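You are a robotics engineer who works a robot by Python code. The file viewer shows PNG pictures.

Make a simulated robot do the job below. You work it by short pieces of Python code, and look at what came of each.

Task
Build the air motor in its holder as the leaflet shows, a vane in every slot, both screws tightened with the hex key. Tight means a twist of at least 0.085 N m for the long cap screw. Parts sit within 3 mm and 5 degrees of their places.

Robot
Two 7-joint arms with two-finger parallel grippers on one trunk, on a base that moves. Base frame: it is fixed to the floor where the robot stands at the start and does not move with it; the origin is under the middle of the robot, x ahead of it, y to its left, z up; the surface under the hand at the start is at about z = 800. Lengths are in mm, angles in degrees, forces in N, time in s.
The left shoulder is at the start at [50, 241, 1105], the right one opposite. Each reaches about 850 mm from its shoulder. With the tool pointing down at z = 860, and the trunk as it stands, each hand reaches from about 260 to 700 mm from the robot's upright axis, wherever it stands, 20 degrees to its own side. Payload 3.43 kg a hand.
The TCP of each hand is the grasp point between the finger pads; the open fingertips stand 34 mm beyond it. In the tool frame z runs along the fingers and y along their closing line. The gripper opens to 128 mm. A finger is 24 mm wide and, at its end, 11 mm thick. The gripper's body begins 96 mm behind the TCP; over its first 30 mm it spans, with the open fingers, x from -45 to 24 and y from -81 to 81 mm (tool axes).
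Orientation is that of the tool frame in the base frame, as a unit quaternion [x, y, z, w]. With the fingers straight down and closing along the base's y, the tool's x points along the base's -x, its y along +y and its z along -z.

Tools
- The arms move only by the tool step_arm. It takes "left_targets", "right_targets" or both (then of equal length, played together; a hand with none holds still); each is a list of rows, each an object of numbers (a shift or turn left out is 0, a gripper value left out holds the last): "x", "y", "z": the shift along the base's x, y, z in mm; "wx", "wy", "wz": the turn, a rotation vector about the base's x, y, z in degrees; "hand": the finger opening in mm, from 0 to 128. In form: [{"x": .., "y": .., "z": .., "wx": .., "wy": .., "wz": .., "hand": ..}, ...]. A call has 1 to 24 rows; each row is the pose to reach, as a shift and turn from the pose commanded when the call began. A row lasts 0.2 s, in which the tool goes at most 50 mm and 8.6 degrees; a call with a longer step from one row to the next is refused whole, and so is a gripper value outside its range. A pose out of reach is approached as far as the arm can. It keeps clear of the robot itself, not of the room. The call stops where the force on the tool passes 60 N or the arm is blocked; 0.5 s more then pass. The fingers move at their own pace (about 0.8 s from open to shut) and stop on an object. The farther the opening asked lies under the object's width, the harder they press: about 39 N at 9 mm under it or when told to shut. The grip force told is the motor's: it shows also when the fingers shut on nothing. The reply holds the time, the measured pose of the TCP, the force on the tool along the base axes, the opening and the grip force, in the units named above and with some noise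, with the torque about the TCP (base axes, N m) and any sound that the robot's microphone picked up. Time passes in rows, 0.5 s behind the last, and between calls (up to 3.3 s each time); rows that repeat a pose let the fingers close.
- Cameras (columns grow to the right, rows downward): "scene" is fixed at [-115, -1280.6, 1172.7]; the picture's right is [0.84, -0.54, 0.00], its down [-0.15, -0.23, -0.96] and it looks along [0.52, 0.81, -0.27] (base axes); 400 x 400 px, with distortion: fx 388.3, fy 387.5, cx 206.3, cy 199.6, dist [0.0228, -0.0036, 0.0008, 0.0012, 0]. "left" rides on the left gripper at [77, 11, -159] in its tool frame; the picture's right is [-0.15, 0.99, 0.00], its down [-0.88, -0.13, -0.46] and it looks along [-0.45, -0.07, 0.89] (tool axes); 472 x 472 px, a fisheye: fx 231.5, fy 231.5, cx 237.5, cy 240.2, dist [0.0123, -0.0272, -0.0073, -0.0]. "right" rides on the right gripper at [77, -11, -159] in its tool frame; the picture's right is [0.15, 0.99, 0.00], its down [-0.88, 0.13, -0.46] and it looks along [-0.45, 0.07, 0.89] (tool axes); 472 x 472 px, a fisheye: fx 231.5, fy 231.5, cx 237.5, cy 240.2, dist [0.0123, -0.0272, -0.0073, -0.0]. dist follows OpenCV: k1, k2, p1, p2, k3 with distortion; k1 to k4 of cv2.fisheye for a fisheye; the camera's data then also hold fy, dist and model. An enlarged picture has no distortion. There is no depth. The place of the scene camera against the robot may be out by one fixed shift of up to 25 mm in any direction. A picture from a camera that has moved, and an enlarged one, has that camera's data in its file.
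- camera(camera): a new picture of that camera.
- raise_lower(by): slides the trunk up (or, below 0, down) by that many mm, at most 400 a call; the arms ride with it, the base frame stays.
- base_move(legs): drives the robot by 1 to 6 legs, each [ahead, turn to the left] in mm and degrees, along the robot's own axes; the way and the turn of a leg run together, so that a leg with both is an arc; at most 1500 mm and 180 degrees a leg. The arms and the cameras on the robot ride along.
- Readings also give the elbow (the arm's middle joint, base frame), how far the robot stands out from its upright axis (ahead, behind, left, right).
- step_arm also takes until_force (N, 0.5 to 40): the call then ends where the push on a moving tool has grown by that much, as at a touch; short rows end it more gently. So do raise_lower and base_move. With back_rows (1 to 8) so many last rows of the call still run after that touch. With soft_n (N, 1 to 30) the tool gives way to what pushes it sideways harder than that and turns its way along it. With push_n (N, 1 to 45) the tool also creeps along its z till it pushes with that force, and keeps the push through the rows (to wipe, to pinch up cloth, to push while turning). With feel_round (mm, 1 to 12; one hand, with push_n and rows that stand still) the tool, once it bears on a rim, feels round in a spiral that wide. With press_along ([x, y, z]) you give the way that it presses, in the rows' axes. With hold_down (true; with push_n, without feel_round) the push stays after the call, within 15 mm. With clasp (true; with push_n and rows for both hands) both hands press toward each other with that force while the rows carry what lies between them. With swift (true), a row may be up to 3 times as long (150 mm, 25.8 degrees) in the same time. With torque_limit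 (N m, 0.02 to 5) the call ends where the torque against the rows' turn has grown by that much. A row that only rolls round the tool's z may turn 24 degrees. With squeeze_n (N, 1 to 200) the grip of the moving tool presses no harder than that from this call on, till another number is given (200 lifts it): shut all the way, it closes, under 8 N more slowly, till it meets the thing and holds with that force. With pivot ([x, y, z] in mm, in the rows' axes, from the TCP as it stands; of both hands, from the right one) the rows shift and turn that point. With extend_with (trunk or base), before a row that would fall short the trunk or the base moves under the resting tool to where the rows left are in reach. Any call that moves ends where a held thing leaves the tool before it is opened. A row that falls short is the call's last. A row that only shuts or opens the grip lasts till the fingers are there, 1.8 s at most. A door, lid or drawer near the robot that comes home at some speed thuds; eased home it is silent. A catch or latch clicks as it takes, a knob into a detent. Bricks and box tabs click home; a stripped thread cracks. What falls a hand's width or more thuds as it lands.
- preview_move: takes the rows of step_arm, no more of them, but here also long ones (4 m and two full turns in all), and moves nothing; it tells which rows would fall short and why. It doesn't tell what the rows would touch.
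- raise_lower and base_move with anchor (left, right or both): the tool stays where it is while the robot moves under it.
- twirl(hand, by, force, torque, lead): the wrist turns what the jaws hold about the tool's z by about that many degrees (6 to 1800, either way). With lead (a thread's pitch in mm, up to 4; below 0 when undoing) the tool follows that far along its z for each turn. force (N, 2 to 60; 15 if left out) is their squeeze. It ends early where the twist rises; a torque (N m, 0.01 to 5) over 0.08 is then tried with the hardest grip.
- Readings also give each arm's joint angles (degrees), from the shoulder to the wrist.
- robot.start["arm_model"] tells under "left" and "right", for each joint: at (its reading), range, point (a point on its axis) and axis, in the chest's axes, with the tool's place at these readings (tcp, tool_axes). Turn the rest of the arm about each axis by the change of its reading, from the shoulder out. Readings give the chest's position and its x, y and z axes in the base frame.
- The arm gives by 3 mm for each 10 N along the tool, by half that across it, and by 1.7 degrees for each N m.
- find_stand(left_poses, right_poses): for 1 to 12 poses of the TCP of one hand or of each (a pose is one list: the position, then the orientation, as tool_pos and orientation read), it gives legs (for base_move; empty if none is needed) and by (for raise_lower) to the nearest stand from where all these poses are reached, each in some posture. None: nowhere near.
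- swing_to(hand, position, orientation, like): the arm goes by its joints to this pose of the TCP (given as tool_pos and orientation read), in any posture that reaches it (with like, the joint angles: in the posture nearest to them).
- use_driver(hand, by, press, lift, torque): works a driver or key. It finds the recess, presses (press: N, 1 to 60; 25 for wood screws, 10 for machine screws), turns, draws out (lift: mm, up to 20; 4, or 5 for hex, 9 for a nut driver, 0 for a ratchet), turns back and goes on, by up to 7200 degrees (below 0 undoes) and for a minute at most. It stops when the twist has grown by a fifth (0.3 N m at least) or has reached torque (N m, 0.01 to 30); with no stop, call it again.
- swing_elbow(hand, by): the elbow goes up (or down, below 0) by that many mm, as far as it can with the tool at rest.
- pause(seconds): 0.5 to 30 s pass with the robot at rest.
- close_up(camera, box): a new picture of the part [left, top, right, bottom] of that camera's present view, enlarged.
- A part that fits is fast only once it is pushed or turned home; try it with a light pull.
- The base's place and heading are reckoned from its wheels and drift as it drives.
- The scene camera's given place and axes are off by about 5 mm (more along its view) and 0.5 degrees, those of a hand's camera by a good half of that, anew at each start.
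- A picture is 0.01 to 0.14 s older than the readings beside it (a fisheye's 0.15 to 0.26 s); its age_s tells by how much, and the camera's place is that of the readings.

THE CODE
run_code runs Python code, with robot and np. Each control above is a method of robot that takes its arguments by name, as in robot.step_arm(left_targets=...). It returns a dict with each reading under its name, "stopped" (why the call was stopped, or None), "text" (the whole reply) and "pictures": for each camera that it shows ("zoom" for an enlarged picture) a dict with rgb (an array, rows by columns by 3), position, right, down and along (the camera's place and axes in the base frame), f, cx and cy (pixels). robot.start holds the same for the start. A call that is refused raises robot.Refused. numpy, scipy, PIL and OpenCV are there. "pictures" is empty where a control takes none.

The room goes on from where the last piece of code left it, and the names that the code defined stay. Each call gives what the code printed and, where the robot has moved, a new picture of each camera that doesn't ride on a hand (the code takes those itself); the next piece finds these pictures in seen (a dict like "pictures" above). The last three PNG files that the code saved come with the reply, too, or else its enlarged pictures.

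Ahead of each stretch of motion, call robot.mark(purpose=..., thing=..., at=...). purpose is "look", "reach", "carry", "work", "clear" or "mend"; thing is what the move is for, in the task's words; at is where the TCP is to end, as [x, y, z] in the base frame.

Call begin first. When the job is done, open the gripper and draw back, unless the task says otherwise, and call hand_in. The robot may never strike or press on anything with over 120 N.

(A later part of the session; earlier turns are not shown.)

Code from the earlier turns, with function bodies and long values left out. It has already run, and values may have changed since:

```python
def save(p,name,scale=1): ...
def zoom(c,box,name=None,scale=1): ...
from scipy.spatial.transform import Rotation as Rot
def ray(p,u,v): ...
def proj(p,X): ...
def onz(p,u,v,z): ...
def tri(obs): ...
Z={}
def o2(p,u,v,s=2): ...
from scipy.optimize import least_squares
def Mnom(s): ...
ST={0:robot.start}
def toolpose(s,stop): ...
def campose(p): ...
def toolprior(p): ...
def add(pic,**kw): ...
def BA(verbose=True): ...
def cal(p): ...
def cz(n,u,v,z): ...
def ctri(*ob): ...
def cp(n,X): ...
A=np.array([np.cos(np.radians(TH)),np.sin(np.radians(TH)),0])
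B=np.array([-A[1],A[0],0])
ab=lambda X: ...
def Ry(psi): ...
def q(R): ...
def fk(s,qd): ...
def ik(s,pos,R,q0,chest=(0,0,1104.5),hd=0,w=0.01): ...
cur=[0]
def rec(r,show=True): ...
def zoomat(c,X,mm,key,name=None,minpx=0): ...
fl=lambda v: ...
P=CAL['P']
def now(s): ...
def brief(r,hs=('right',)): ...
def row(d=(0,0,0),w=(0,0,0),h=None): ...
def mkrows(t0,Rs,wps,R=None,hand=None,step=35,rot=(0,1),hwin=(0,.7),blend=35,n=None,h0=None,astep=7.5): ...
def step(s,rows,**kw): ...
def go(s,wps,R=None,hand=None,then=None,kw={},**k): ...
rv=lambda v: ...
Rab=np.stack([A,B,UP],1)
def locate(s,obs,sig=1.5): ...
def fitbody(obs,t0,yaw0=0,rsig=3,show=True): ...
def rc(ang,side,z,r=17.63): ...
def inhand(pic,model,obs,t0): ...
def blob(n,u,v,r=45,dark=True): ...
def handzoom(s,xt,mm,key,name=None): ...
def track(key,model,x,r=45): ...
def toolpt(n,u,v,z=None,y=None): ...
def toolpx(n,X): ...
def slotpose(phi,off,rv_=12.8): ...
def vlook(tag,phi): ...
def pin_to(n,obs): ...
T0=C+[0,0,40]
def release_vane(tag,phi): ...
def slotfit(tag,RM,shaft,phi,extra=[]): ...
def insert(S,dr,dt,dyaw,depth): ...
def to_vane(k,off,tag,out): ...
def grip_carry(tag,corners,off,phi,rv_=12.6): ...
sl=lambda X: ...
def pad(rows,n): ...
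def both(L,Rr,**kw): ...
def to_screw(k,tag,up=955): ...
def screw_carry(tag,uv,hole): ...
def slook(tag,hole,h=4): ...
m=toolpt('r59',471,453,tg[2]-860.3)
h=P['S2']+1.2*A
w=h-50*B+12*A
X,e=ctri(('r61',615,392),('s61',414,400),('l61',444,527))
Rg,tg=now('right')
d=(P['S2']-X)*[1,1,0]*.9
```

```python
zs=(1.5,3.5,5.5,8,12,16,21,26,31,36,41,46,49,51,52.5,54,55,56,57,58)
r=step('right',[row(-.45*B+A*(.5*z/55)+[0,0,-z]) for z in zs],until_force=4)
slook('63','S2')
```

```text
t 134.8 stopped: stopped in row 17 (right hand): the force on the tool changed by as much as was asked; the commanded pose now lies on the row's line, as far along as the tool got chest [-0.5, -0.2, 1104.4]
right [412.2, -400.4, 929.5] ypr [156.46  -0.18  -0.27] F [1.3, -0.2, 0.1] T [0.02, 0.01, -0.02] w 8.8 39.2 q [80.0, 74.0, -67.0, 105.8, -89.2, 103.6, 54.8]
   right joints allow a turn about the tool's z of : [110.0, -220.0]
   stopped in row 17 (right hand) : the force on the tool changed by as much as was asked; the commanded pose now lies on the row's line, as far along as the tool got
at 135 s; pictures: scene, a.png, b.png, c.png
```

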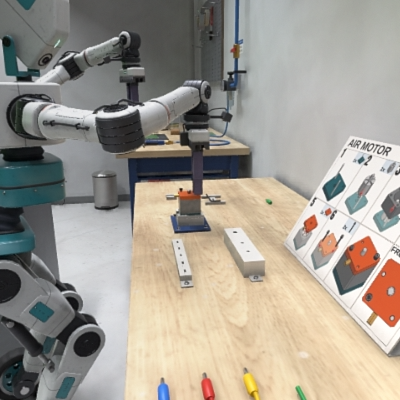

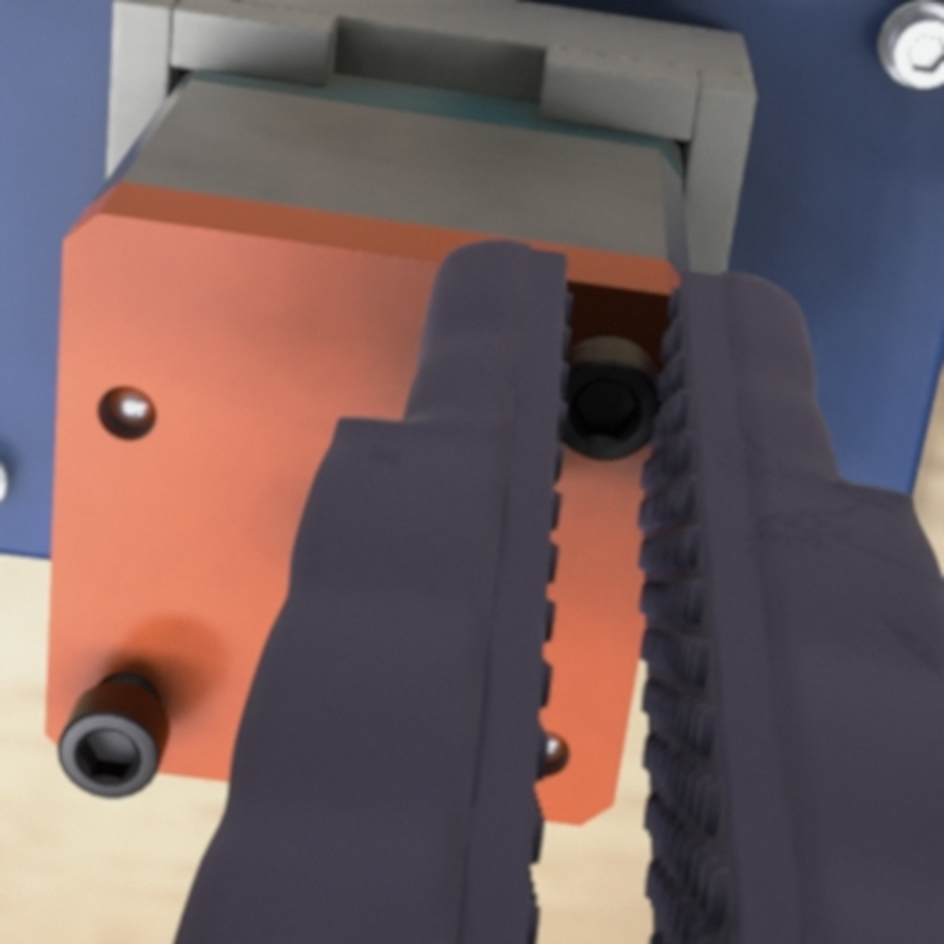

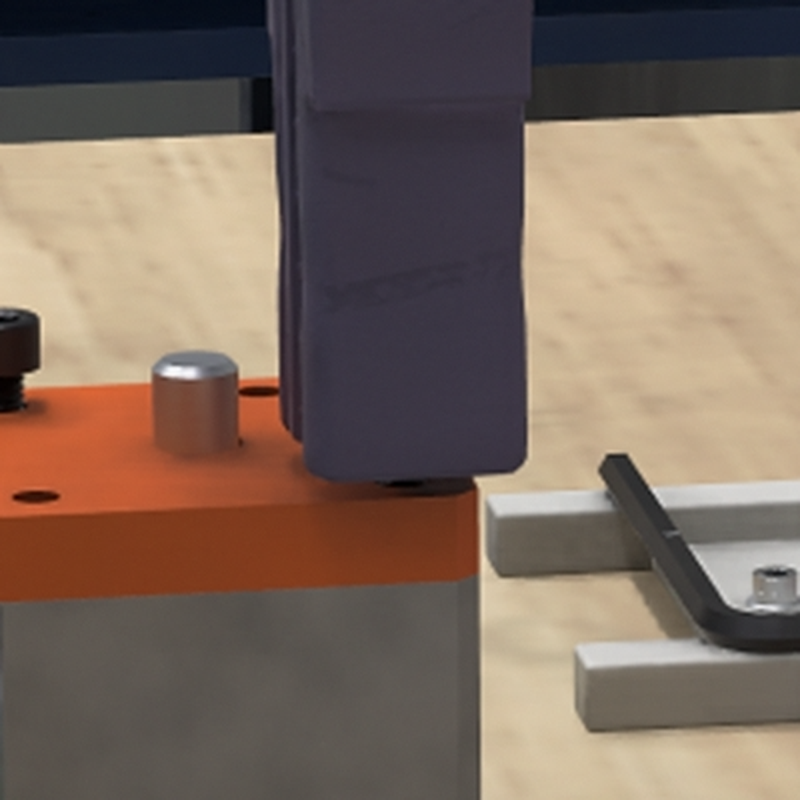

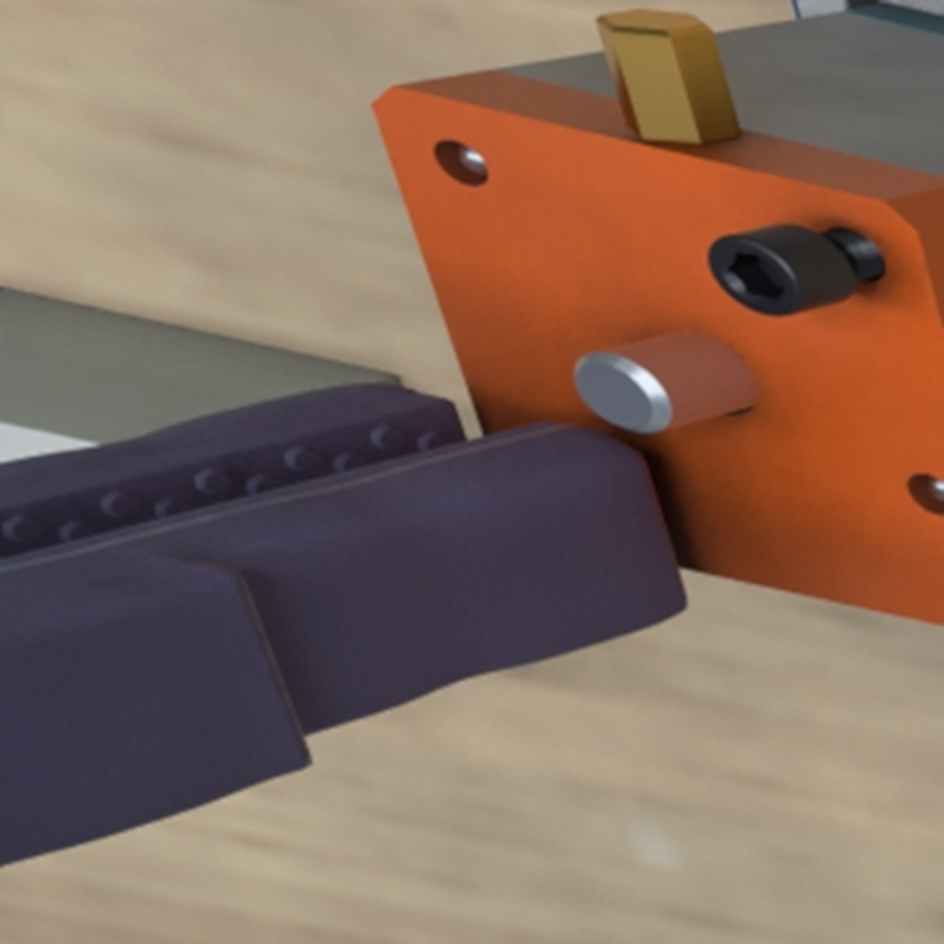

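```python
for k,uv in dict(kr3=(140,200),kr4=(222,217),kr1=(84,836),kr2=(16,828)).items(): print(k,ab(P[k]),ab(cz('r47k',*uv,P[k][2])))
zr=808.87
for nm,uv,z in [('near rail',(717,327),zr),('near rail',(791,345),zr),('near rail',(549,917),zr),('near rail',(487,909),zr),('tip',(49,668),zr+5),('5',(349,719),zr+5),('short end',(737,488),zr+5),('bar',(170,477),803),('bar',(597,563),803),('bolt',(370,603),809)]: print(nm,ab(cz('r47k',*uv,z)))
print('tip top face',ab(cz('r47t',245,393,zr+5)),ab(cz('r47t',233,476,zr+5)),ab(cz('r47t',940,524,zr+5)),ab(cz('r47t',940,610,zr+5)))
print('bar corner',[ (ab(X),e) for X,e in [ctri(('r47k',170,477),('s_key',410,338)),ctri(('r47k',370,603),('s_key',377,369)),ctri(('r47k',349,719),('s_key',282,333))]])
print('rail foot',cp('s_key',P['kr1']-[0,0,10]),cp('s_key',P['kr1']-[0,0,8]))
print(ST[cur[0]]['left_joint angles'],ST[cur[0]]['left_tool_pos'])
```

```text
kr3 [660.39  94.92 808.88] [661.25  94.6  808.88]
kr4 [660.77  83.37 808.86] [661.4   83.3  808.86]
kr1 [591.19  83.02 808.85] [591.41  83.46 808.85]
kr2 [590.91  94.51 808.89] [590.84  94.97 808.89]
near rail [661.63  11.89 808.87]
near rail [661.53   0.66 808.87]
near rail [591.75   0.84 808.87]
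near rail [591.31  12.   808.87]
tip [610.7   95.33 813.87]
5 [611.46  47.64 813.87]
short end [644.68   2.93 813.87]
bar [638.03  81.31 803.  ]
bar [638.31  12.7  803.  ]
bolt [626.66  48.02 809.  ]
tip top face [612.74  95.37 813.87] [609.77  95.18 813.87] [612.84  62.43 813.87] [609.8   61.34 813.87]
bar corner [(array([637.48,  81.49, 803.7 ]), [0.2699219806850044, 0.26992198068478146]), (array([626.29,  47.87, 808.29]), [0.5727745811854897, 0.5727745811855148]), (array([610.96,  48.04, 814.75]), [0.2654138291432003, 0.26541382914312134])]
rail foot [125.93 378.4 ] [125.8  366.37]
[122.6, 23.2, -92.2, 84.2, -61.1, 103.2, -116.1] [441.4, 92.6, 1103.6]
at 135 s; pictures: none, as the robot has not moved
```

```python
TILT=27
KG=Rab@[611.2,67,811.8]
Rpick=rv(-TILT*B)@Ry(66.6);print(Rab.T@Rpick)
tpick=KG-Rpick[:,2]*30
ql=np.array(ST[cur[0]]['left_joint angles'])
qp,e,el=ik('left',tpick,Rpick,ql);print(qp,e,el)
for yaw in (0,-15,15):
  for (a,b) in ((520,-40),(490,-40),(540,-20)):
    Rh=rv([0,0,yaw])@rv(-90*A)@Rpick;th=Rab@[a,b,898]-Rh[:,2]*30;qq=qp
    for s_ in np.linspace(0,1,6)[1:]:
        Rs=rv(s_*np.degrees(Rot.from_matrix(Rh@Rpick.T).as_rotvec()))@Rpick;qq,e,el=ik('left',tpick+(th-tpick)*s_,Rs,qq)
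    print(yaw,a,b,np.round(qq),round(e),np.round(el),Rh[:,0],Rh[:,2],'| right',np.round(ik('right',Rab@[a,b,1005],Ry(-23.4+yaw),np.array([85,60,-70,100,-85,110,-100.]))[0]))
Rl,tl=now('left')
L=mkrows(tl,Rl,[tpick-Rpick[:,2]*80,tpick-Rpick[:,2]*25],Rpick,hand=14,rot=(0,.85),step=36);print(len(L),robot.preview_move(left_targets=L)['text'])
```

```text
[[-0.   -0.89  0.45]
 [-1.    0.    0.  ]
 [-0.   -0.45 -0.89]]
[  93.1   -18.34 -109.49   49.69  -95.35   57.68  -39.33] 0.0037282119140935746 [ 338.26  125.75 1113.43]
0 520 -40 [ 42.   7. -61.  79. -60.  31. -78.] 0 [266. 264. 883.] [-0.  0.  1.] [ 0.06 -1.    0.  ] | right [  93.   46.  -69.   97.  -85.  113. -104.]
0 490 -40 [ 40.  12. -63.  87. -63.  27. -75.] 0 [256. 287. 877.] [-0.  0.  1.] [ 0.06 -1.    0.  ] | right [ 92.  47. -68. 104. -82. 113. -98.]
0 540 -20 [ 44.   7. -59.  73. -57.  35. -82.] 0 [274. 259. 890.] [-0.  0.  1.] [ 0.06 -1.    0.  ] | right [  93.   41.  -70.   90.  -87.  112. -107.]
-15 520 -40 [ 51.   0. -59.  57. -48.  55. -91.] 0 [297. 225. 916.] [-0.  0.  1.] [-0.2  -0.98  0.  ] | right [ 93.  46. -69.  97. -85. 113. -89.]
-15 490 -40 [ 48.   5. -61.  68. -49.  51. -88.] 0 [286. 253. 903.] [-0.  0.  1.] [-0.2  -0.98  0.  ] | right [ 93.  47. -68. 104. -82. 113. -83.]
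-15 540 -20 [ 54.  -2. -58.  48. -46.  60. -94.] 0 [306. 213. 931.] [-0.  0.  1.] [-0.2  -0.98  0.  ] | right [ 94.  41. -70.  90. -87. 112. -92.]
15 520 -40 [  44.   12.  -73.   93. -133.    5.   -1.] 0 [267. 289. 887.] [-0.  0.  1.] [ 0.32 -0.95  0.  ] | right [  92.   46.  -68.   97.  -85.  113. -119.]
15 490 -40 [  38.   15.  -70.   99. -143.    8.    4.] 0 [244. 301. 869.] [-0.  0.  1.] [ 0.32 -0.95  0.  ] | right [  92.   47.  -67.  104.  -82.  113. -113.]
15 540 -20 [  52.   14.  -80.   88. -119.   -2.   -8.] 0 [293. 298. 920.] [-0.  0.  1.] [ 0.32 -0.95  0.  ] | right [  93.   41.  -70.   90.  -87.  112. -122.]
15 every row is in reach
at 135 s; pictures: scene
```

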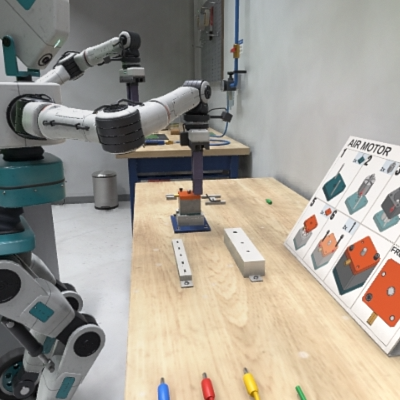

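```python
Rg,tg=now('right');robot.mark(purpose='clear',thing='long cap screw',at=fl(tg))
step('right',[row(h=17)])
robot.mark(purpose='reach',thing='hex key',at=fl(tpick))
Rl,tl=now('left');Rg,tg=now('right')
L=mkrows(tl,Rl,[tpick-Rpick[:,2]*80,tpick-Rpick[:,2]*22],Rpick,hand=13,rot=(0,.85),step=32,hwin=(0,1))
Rr=mkrows(tg,Rg,[[tg[0],tg[1],990],Rab@[520,-185,1005]],[0,0,75],rot=(.2,1),n=len(L),astep=8.4)
r=both(L,Rr)
zoomat('left',KG-15*B,130,'l65','a.png');zoomat('scene',KG,100,'s65','b.png');zoomat('right',T0+[0,0,15],85,'r65','c.png');
```

```text
t 135.6 stopped: None chest [-0.5, -0.2, 1104.4]
right [413.6, -398.8, 929.7] ypr [156.46  -0.18  -0.27] F [0.8, -0.5, 0.4] T [-0.01, 0.0, -0.02] w 16.9 0.1 q [80.0, 73.9, -67.0, 105.8, -89.2, 103.6, 54.9]
   left_mean force : [-0.01, -0.11, -0.02]
   right_mean force : [0.08, -0.16, 0.25]
   right joints allow a turn about the tool's z of : [110.0, -220.0]
17 rows
t 139.5 stopped: None chest [-0.5, -0.2, 1104.5]
left [566.7, -172.1, 856.9] ypr [ 64.   -24.79 -11.34] F [-0.3, 0.6, -1.1] T [-0.02, -0.03, 0.01] w 13.2 0.1 q [98.5, -17.3, -113.1, 54.8, -90.3, 56.3, -36.6]
right [403.4, -377.2, 1005.2] ypr [-128.05    0.     -0.26] F [-0.2, -0.6, 0.4] T [0.04, 0.01, 0.03] w 16.9 0.0 q [91.3, 69.8, -66.1, 105.3, -82.5, 114.3, -14.6]
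   left joints allow a turn about the tool's z of : [130.0, -200.0]
   right joints allow a turn about the tool's z of : [180.0, -150.0]
at 139 s; pictures: scene, a.png, b.png, c.png
```

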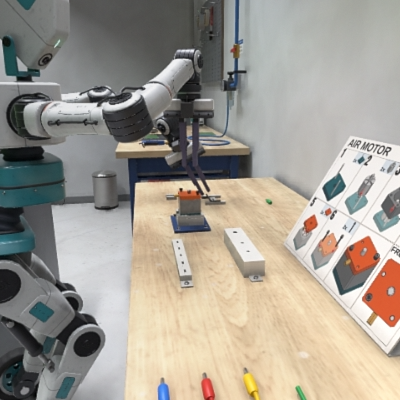

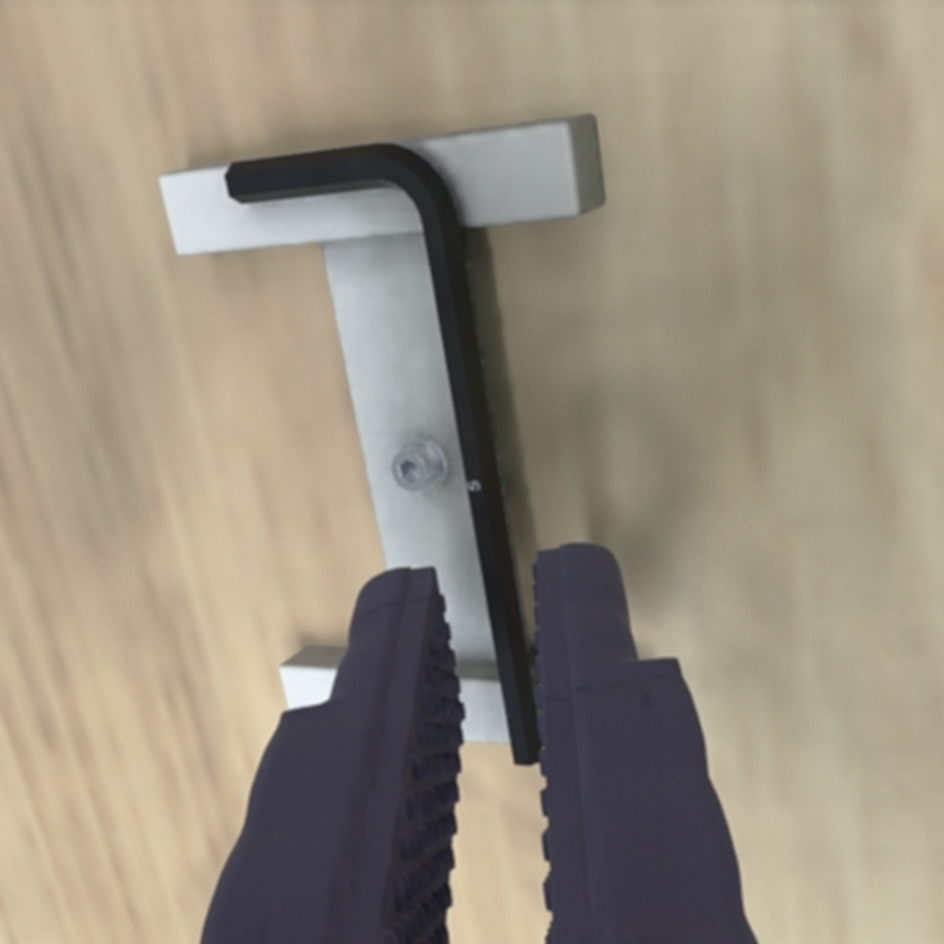

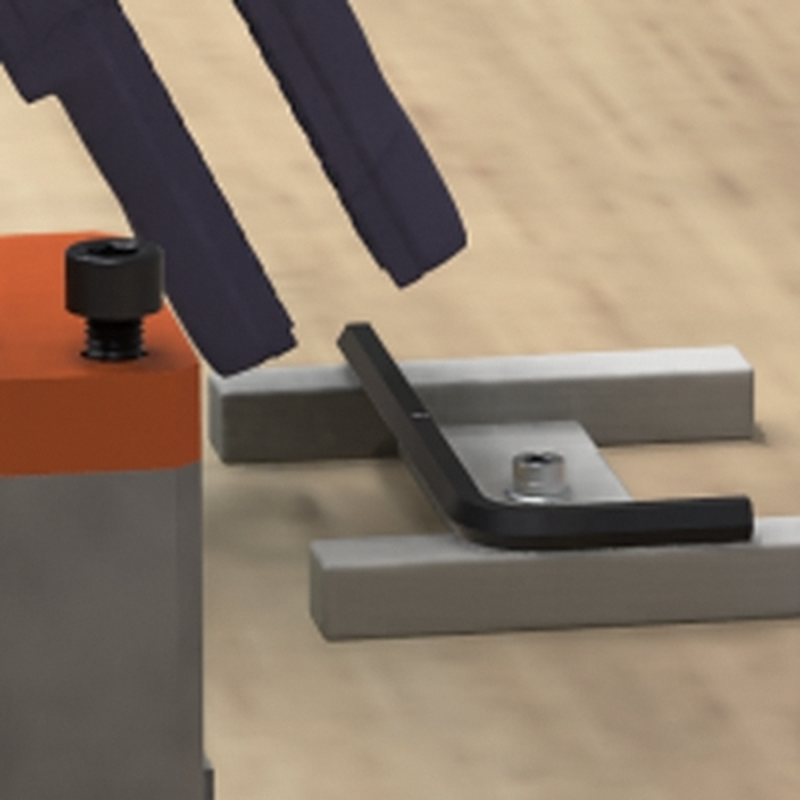

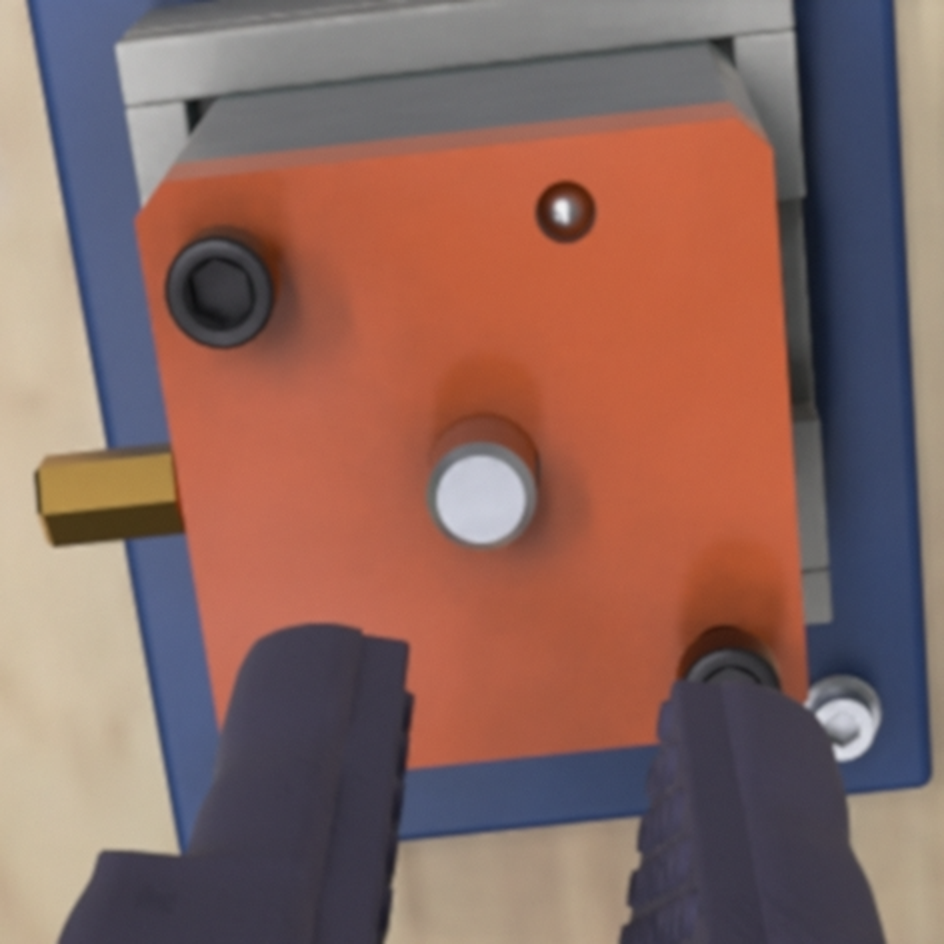

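```python
P['n1']=Rab@[661.3,0.7,zr];P['n2']=Rab@[661.3,11.9,zr];P['n3']=Rab@[591.3,0.8,zr];P['n4']=Rab@[591.2,12,zr];P['kbolt']=Rab@[626.3,47.9,808.3];P['k5']=Rab@[611,48,814.6]
locate('left',[('l65','n1',159,176),('l65','n2',178,255),('l65','n3',567,121),('l65','n4',579,216),('l65','kr4',280,665),('l65','kbolt',409,469),('l65','k5',474,486)],sig=2)
Rl,tl=now('left');print('key in tool',Rl.T@(KG-tl),np.degrees(Rot.from_matrix(Rpick@Rl.T).as_rotvec()))
for sy in (-1,1): print(cp('s65',tl+Rl@[11.8,sy*7.6,34]))
print(toolpt('l65',433,567,34),toolpt('l65',538,551,34),toolpt('l65',474,486,50))
```

```text
locate left [ 0.32 -0.1   0.94 -0.03 -0.03  0.02] res [-1.34  0.05 -1.7  -2.92  0.37  1.71  0.11 -3.17  0.48  2.25 -0.19  3.75  0.46 -0.09] tcp [ 566.1  -172.71  857.22]
key in tool [-0.59  0.17 50.94] [-0.07  0.16  0.04]
[406.18 280.4 ]
[300.5  338.77]
[11.61 -7.68 34.  ] [11.77  7.44 34.  ] [17.93 -1.14 50.  ]
at 139 s; pictures: none, as the robot has not moved
```

```python
r=step('left',[row(Rl@[0,-.6,z]) for z in (3,8,13,16.5,18.5,19.8,20.7)],until_force=3)
zoomat('left',KG-15*B,130,'l66','a.png');zoomat('scene',KG,100,'s66','b.png');
```

```text
t 141.9 stopped: None chest [-1.2, 0.1, 1102.0]
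left [574.1, -177.2, 839.9] ypr [ 64.   -24.79 -11.34] F [0.3, -0.1, -0.3] T [0.01, -0.02, -0.01] w 13.2 0.1 q [86.7, -17.0, -97.0, 49.7, -108.8, 64.4, -41.0]
   left joints allow a turn about the tool's z of : [130.0, -180.0]
at 142 s; pictures: scene, a.png, b.png
```

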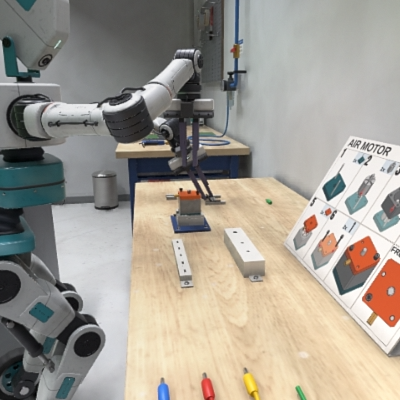

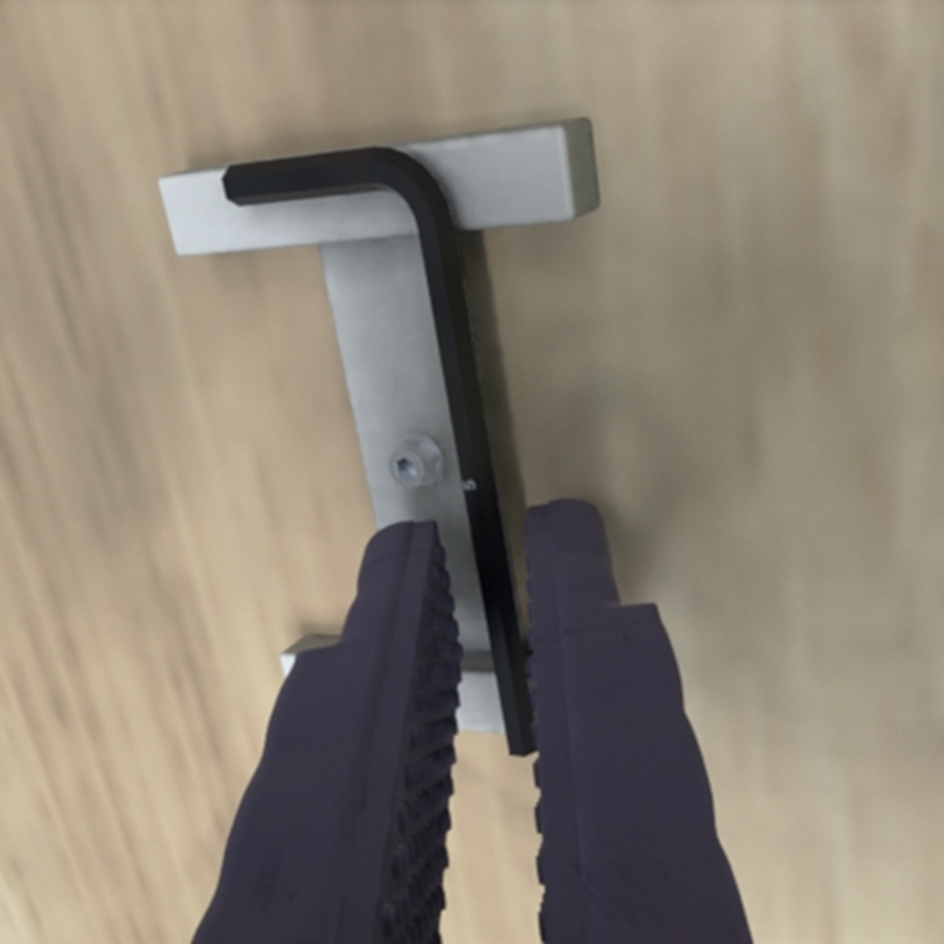

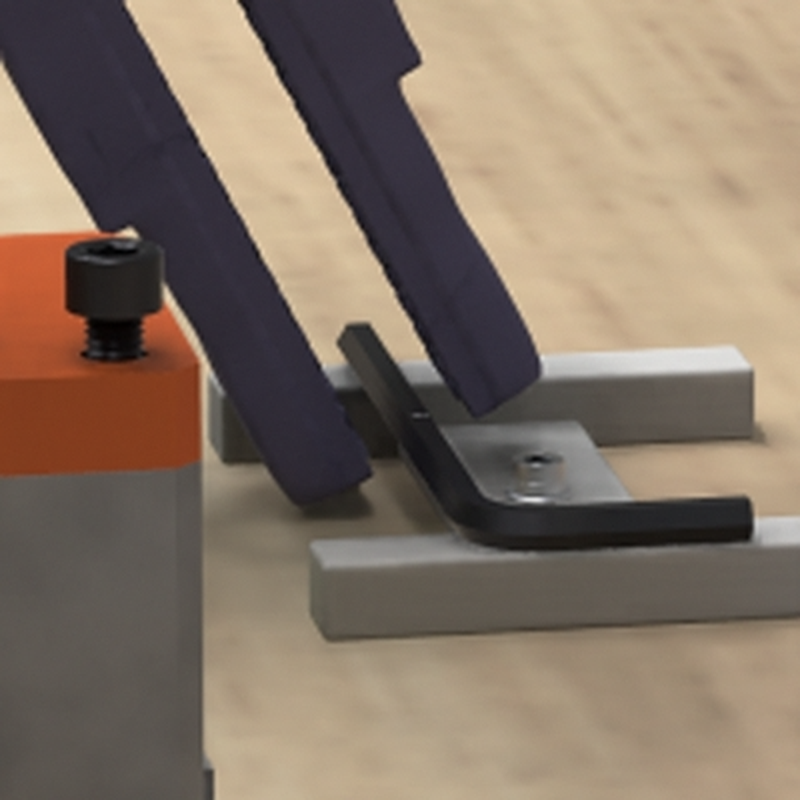

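```python
locate('left',[('l66','n1',158,178),('l66','n2',177,255),('l66','n3',560,125),('l66','n4',573,219),('l66','kr4',280,654),('l66','kbolt',406,466),('l66','k5',469,485)],sig=2)
Rl,tl=now('left');k=Rl.T@(KG-tl);print('key in tool',k)
for sy in (-1,1): print(cp('s66',tl+Rl@[11.8,sy*7.6,34]))
e=Rl@[0,k[1]*.8,np.clip(k[2]-30,0,1.5)];print(e)
step('left',[row(e,h=8),row(e,h=0)])
Rl,tl=now('left');LP=(Rl.copy(),tl.copy())
robot.mark(purpose='carry',thing='hex key',at=fl(Rab@[510,-20,898]))
step('left',[row([0,0,z]) for z in (2,7,15,20)])
handzoom('left',[20,-5,30],130,'l68','a.png');zoomat('scene',KG+[0,0,15],100,'s68','b.png');
```

```text
locate left [-0.09 -0.01  0.62 -0.01 -0.02 -0.01] res [-1.35  0.1  -1.32 -2.34  1.74  1.5   0.36 -2.76  0.69  1.04 -1.25  3.73  0.26 -0.28] tcp [ 574.28 -176.46  839.89]
key in tool [-0.86  0.27 31.42]
[477.32 410.22]
[372.09 468.33]
[ 0.41 -0.18 -1.36]
t 142.6 stopped: None chest [-1.2, 0.1, 1102.0]
left [575.7, -178.8, 837.4] ypr [ 64.   -24.79 -11.34] F [-0.8, 0.0, 0.4] T [0.01, -0.02, 0.01] w 4.0 39.0 q [86.5, -17.2, -97.0, 49.1, -108.8, 64.3, -41.3]
   left joints allow a turn about the tool's z of : [130.0, -170.0]
t 143.7 stopped: None chest [-1.2, 0.1, 1102.0]
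left [575.5, -175.8, 859.1] ypr [ 64.   -24.79 -11.34] F [-0.1, -0.7, -0.5] T [0.03, -0.02, -0.01] w 4.0 39.0 q [88.6, -16.7, -95.8, 50.1, -107.7, 66.0, -41.6]
   left joints allow a turn about the tool's z of : [130.0, -200.0]
at 144 s; pictures: scene, a.png, b.png
```

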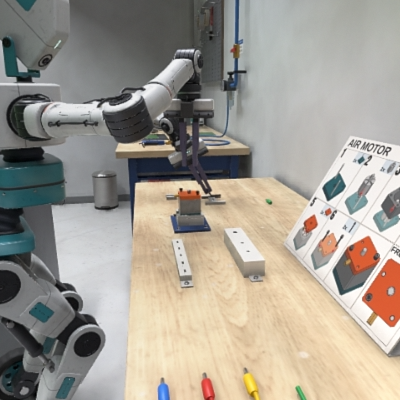

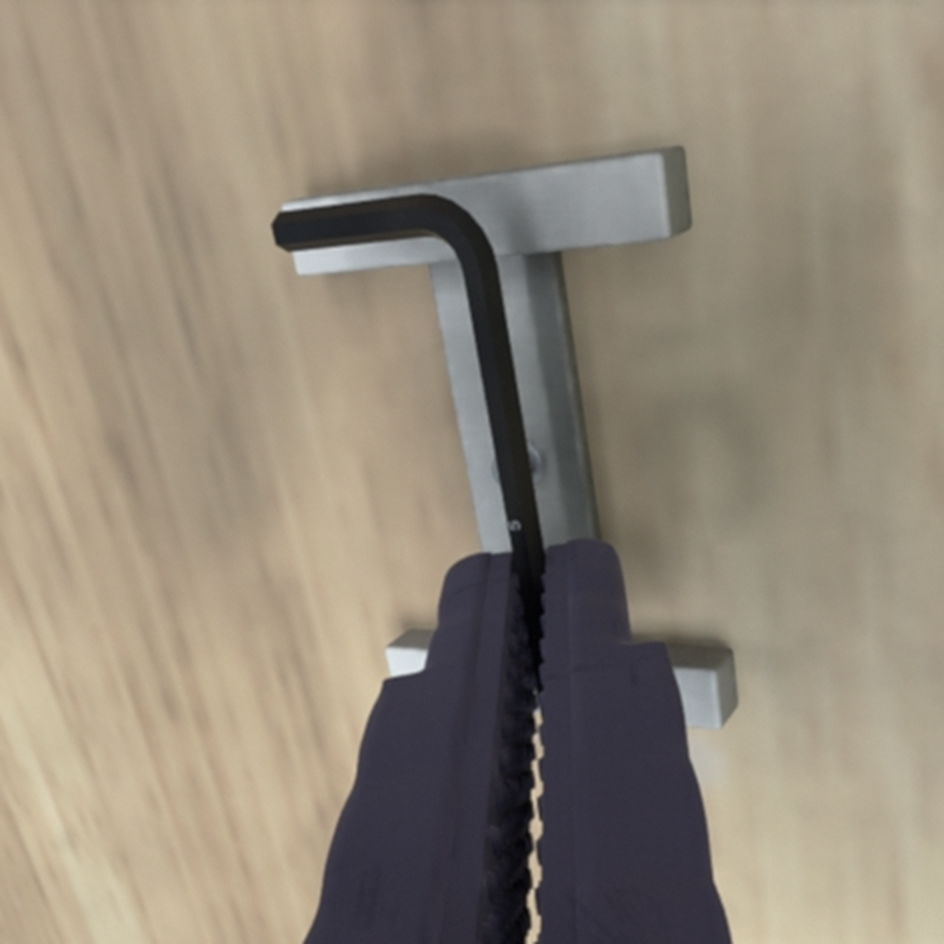

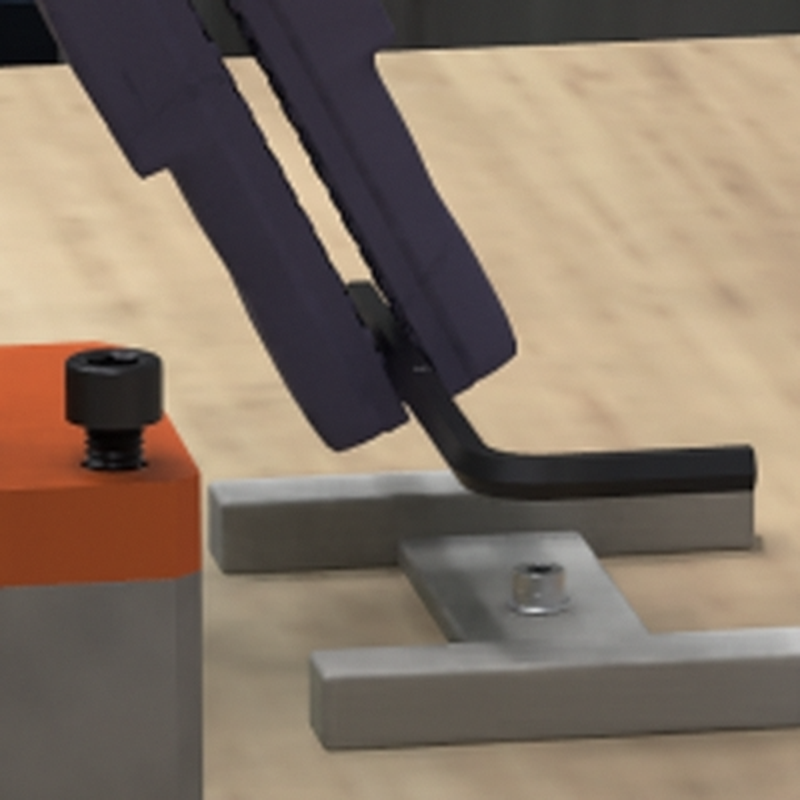

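```python
YH=-8
Rh=rv([0,0,YH])@rv(-90*A)@Rpick;KH=Rab@[520,-30,898];th=KH-Rh[:,2]*30
Rl,tl=now('left');Rg,tg=now('right')
L=mkrows(tl,Rl,[tl+[0,0,30]+(th-tl)*[.3,.3,0],th],Rh,rot=(0.03,1),step=30,astep=8)
n=len(L)+3
Rr=mkrows(tg,Rg,[[KH[0],KH[1],1010]],None,hand=26,n=n-7,hwin=(0,1));Rr=[row() for i in range(n-len(Rr))]+Rr
dy=np.degrees(Rot.from_matrix(Ry(-23.4+YH)@Rg.T).as_rotvec())
ww=mkrows([0,0,0],Rg,[[1,0,0]],dy,n=n,astep=8.5);assert len(ww)==n
for a_,b_ in zip(Rr,ww): a_.update(wx=b_['wx'],wy=b_['wy'],wz=b_['wz'])
SPH=[([0,0,z],20) for z in (20,-10,-40,-70)]+[([-10,y,-120],42) for y in (-50,0,50)]+[([0,0,-180],52),([0,0,-236],60),([85,0,-165],38),([45,0,-170],30)]
def clear(L,Rr):
    n=max(len(L),len(Rr));o=[]
    for l,r_ in zip(pad(L,n),pad(Rr,n)):
        ps=[]
        for rw,R_,t_ in ((l,Rl,tl),(r_,Rg,tg)):
            R2=rv([rw['wx'],rw['wy'],rw['wz']])@R_;ps.append([(t_+[rw['x'],rw['y'],rw['z']]+R2@c,rad) for c,rad in SPH])
        o.append(round(min(np.linalg.norm(a-b)-ra-rb for a,ra in ps[0] for b,rb in ps[1])))
    return o
cl=clear(L,Rr);print(cl);assert min(cl)>20
r=both(L,Rr)
zoomat('left',KH+[0,0,50],130,'l69','a.png');zoomat('scene',KH+[0,0,35],150,'s69','b.png');zoomat('right',KH+[0,0,45],80,'r69','c.png');
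```

```text
[105, 105, 100, 97, 100, 110, 124, 140, 154, 158, 135, 113, 93, 77, 66, 58, 54, 53, 53]
19 rows
t 147.8 stopped: None chest [0.0, -0.6, 1103.9]
left [468.5, -205.4, 897.5] ypr [ 90.06   4.41 -89.94] F [-0.3, 0.2, -0.4] T [0.01, 0.0, 0.02] w 4.0 39.0 q [43.7, 3.1, -53.5, 68.3, -59.0, 48.0, -83.2]
right [466.6, -234.3, 1009.6] ypr [-31.43   0.28  -0.16] F [-0.5, 0.1, 0.0] T [0.01, 0.02, 0.0] w 25.5 0.1 q [105.2, 45.6, -85.2, 95.4, -77.5, 104.7, -96.6]
   left joints allow a turn about the tool's z of : [90.0, -310.0]
   right joints allow a turn about the tool's z of : [270.0, -70.0]
at 148 s; pictures: scene, a.png, b.png, c.png
```

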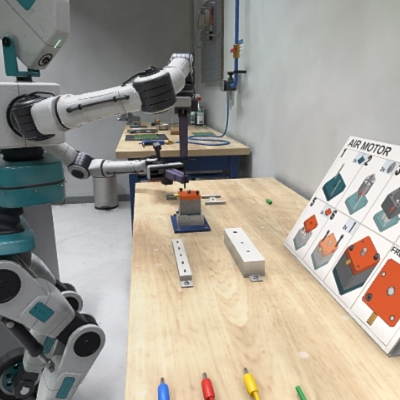

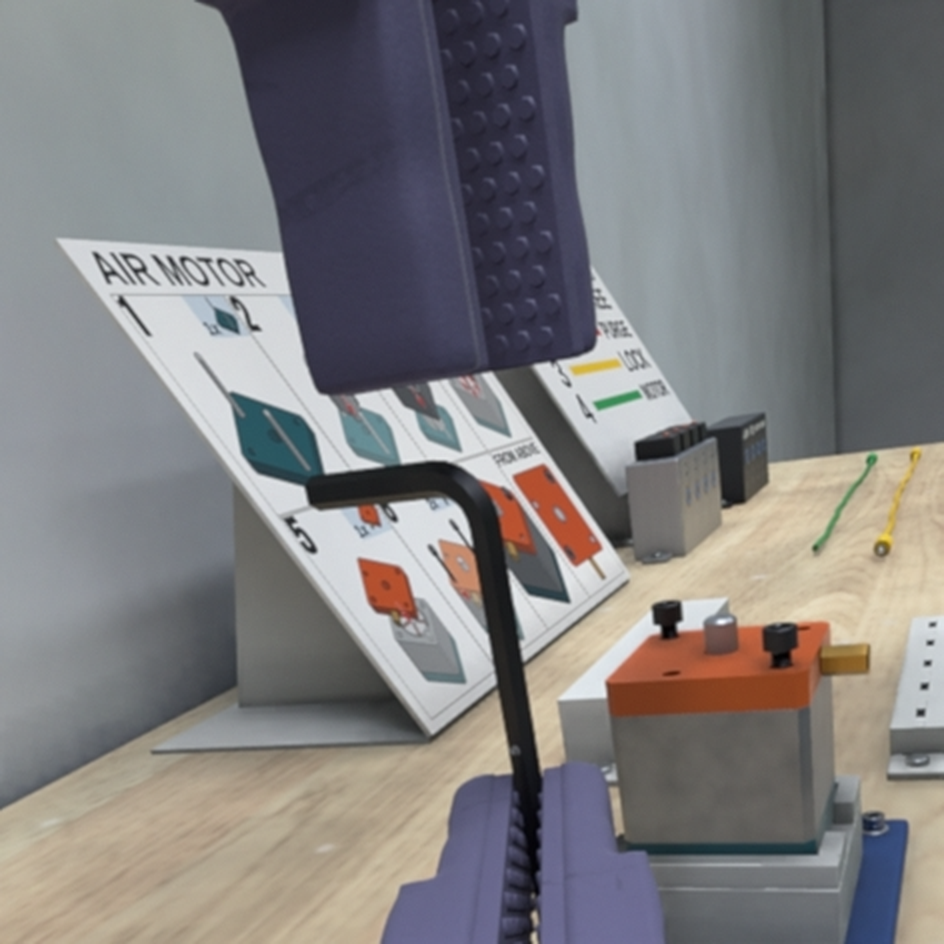

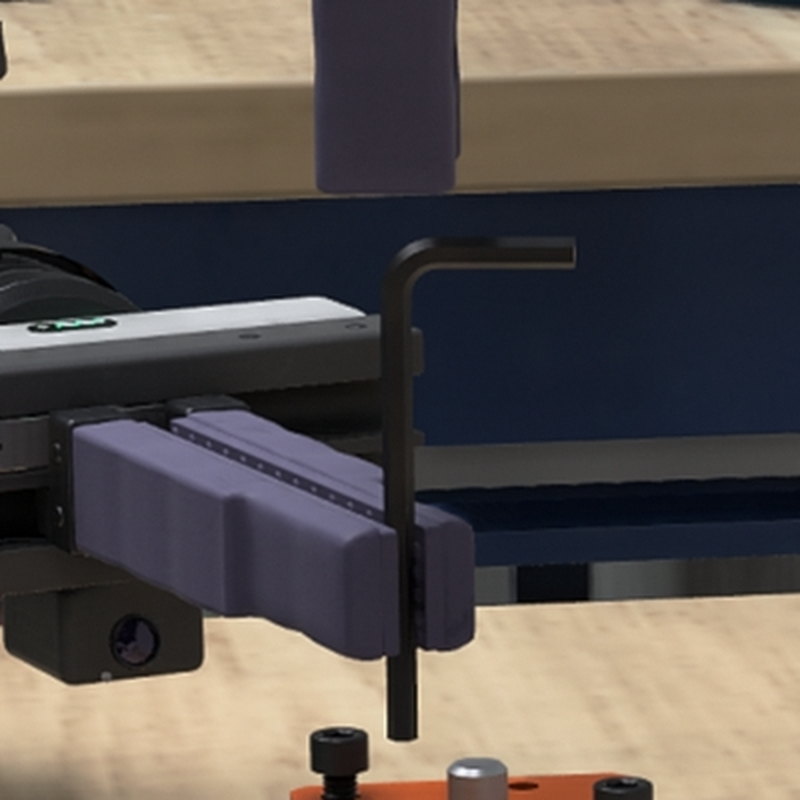

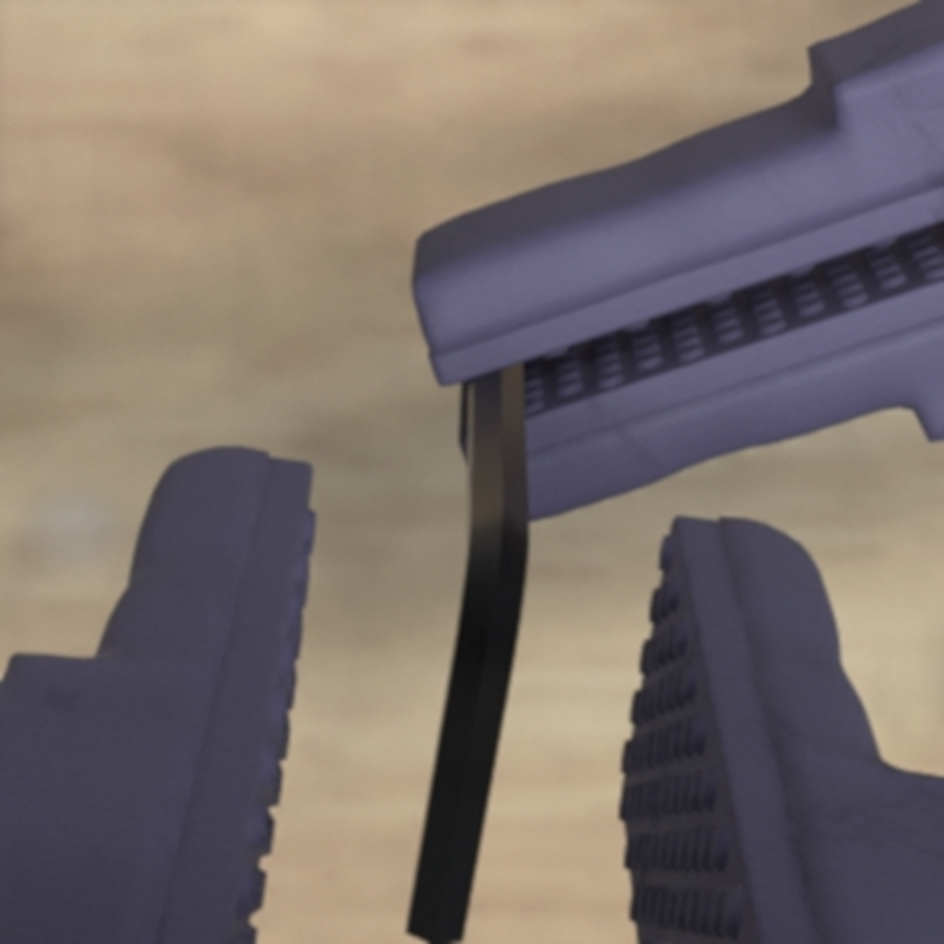

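```python
Rg,tg=now('right');Rl,tl=now('left')
w=25.5/2+1
pin_to('s69',[(tg+Rg@[11.8,-w,34],(315,191)),(tg+Rg@[-11.8,-w,34],(455,188))])
print(cp('l69',tg+Rg@[11.8,w,34]),cp('l69',tg+Rg@[11.8,-w,34]))
def keyfit(lines,pts,x0):
    # key frame: origin on the long leg's axis at the height of the short leg's axis; z toward the tip, -x along the short leg
    Rg,tg=now('right');cs={n:cal(Z[n]) for n in {o[0] for o in lines+pts}}
    def f(x):
        Rk=Rg@rv(x[3:]);o=tg+Rg@x[:3];r=[]
        for n,leg,u,v in lines:
            a=proj(cs[n],o)*2+.5;b=proj(cs[n],o+Rk@([0,0,90] if leg=='L' else [-33,0,0]))*2+.5;d=(b-a)/np.linalg.norm(b-a)
            r.append([d[0]*(v-a[1])-d[1]*(u-a[0])])
        for n,m,u,v in pts: r.append(proj(cs[n],o+Rk@np.array(m,float))*2+.5-[u,v])
        return np.concatenate(r)
    s=least_squares(f,np.array(x0,float));print('key',s.x,'res',s.fun);return s.x
pin_to('l69',[(tg+Rg@[11.8,w,34],(489,371)),(tg+Rg@[11.8,-w,34],(566,358))])
xk=keyfit([('s69','L',396.5,320),('s69','L',399,500),('s69','S',480,252.5),('l69','L',495,580),('l69','L',522,740),('r69','L',498,420),('r69','S',478,680),('r69','S',439,900)],[('s69',[0,0,92.4],402.5,738),('s69',[-33.5,0,0],577,250),('l69',[-33.5,0,0],313,492)],[0,0,48,0,0,0])
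print('by left hand',Rg.T@(tl+Rl@[63.3,0,30]-tg),Rg.T@Rl[:,0])
```

```text
s69 shift [-7.83  4.62] rest [-4.99  1.    4.99 -1.  ]
[479.55 369.66] [565.96 356.03]
l69 shift [4.74 1.65] rest [ 4.71 -0.31 -4.71  0.31]
key [-0.32  1.79 47.94 -0.47 -0.1   0.92] res [-3.97 -2.6   1.38 -4.6  -4.74  1.78 -1.02 -0.92 -0.97 -0.02 -4.36  0.48 -3.22  1.4 ]
by left hand [ 0.18 -0.21 48.42] [ 0. -0. -1.]
at 148 s; pictures: none, as the robot has not moved
```

```python
for uv,z in [((497,399),100),((499,500),65),((478,680),48),((439,900),48),((435,936),48)]: print(toolpt('r69',*uv,z))
print('fingers',toolpt('r69',312,462,34),toolpt('r69',674,516,34),'left fingertip corner',toolpt('r69',441,386,100),Rg.T@(tl+Rl@[11.8,3,34]-tg))
for sx in (1,-1):
    for y in (-w-10,-w,w,w+10): print(sx,round(y),cp('s69',tg+Rg@[sx*11.8,y,34]))
```

```text
[ -0.31   2.26 100.  ]
[ 0.79  2.07 65.  ]
[-9.42  1.74 48.  ]
[-30.35   1.4   48.  ]
[-33.92   1.55  48.  ]
fingers [ 11.78 -13.97  34.  ] [11.63 13.63 34.  ] left fingertip corner [  0.18  -3.44 100.  ] [ 0.96 -4.89 99.94]
1 -24 [317.58 198.5 ]
1 -14 [319.99 190.  ]
1 14 [326.44 167.31]
1 24 [328.71 159.3 ]
-1 -24 [448.65 197.49]
-1 -14 [450.01 189.  ]
-1 14 [453.64 166.34]
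-1 24 [454.92 158.34]
at 148 s; pictures: none, as the robot has not moved
```

```python
tgt=tg+Rg@[0.1,2.0,53]
robot.mark(purpose='reach',thing='hex key',at=fl(tgt))
r=go('right',[tgt],Rg@rv([-.4,0,.6]),hand=16,n=6,hwin=(.3,1))
zoomat('left',KH+[0,0,40],110,'l70','a.png');zoomat('scene',KH+[0,0,35],150,'s70','b.png');zoomat('right',KH+[0,0,45],80,'r70','c.png');
```

```text
6 rows
t 149.4 stopped: None chest [0.1, -0.6, 1103.9]
right [465.2, -230.5, 954.1] ypr [-32.05   0.02   0.36] F [-0.4, -0.2, 0.2] T [-0.02, -0.03, 0.01] w 15.7 0.1 q [99.6, 47.3, -86.9, 99.1, -81.7, 98.7, -95.4]
   right joints allow a turn about the tool's z of : [270.0, -70.0]
at 149 s; pictures: scene, a.png, b.png, c.png
```

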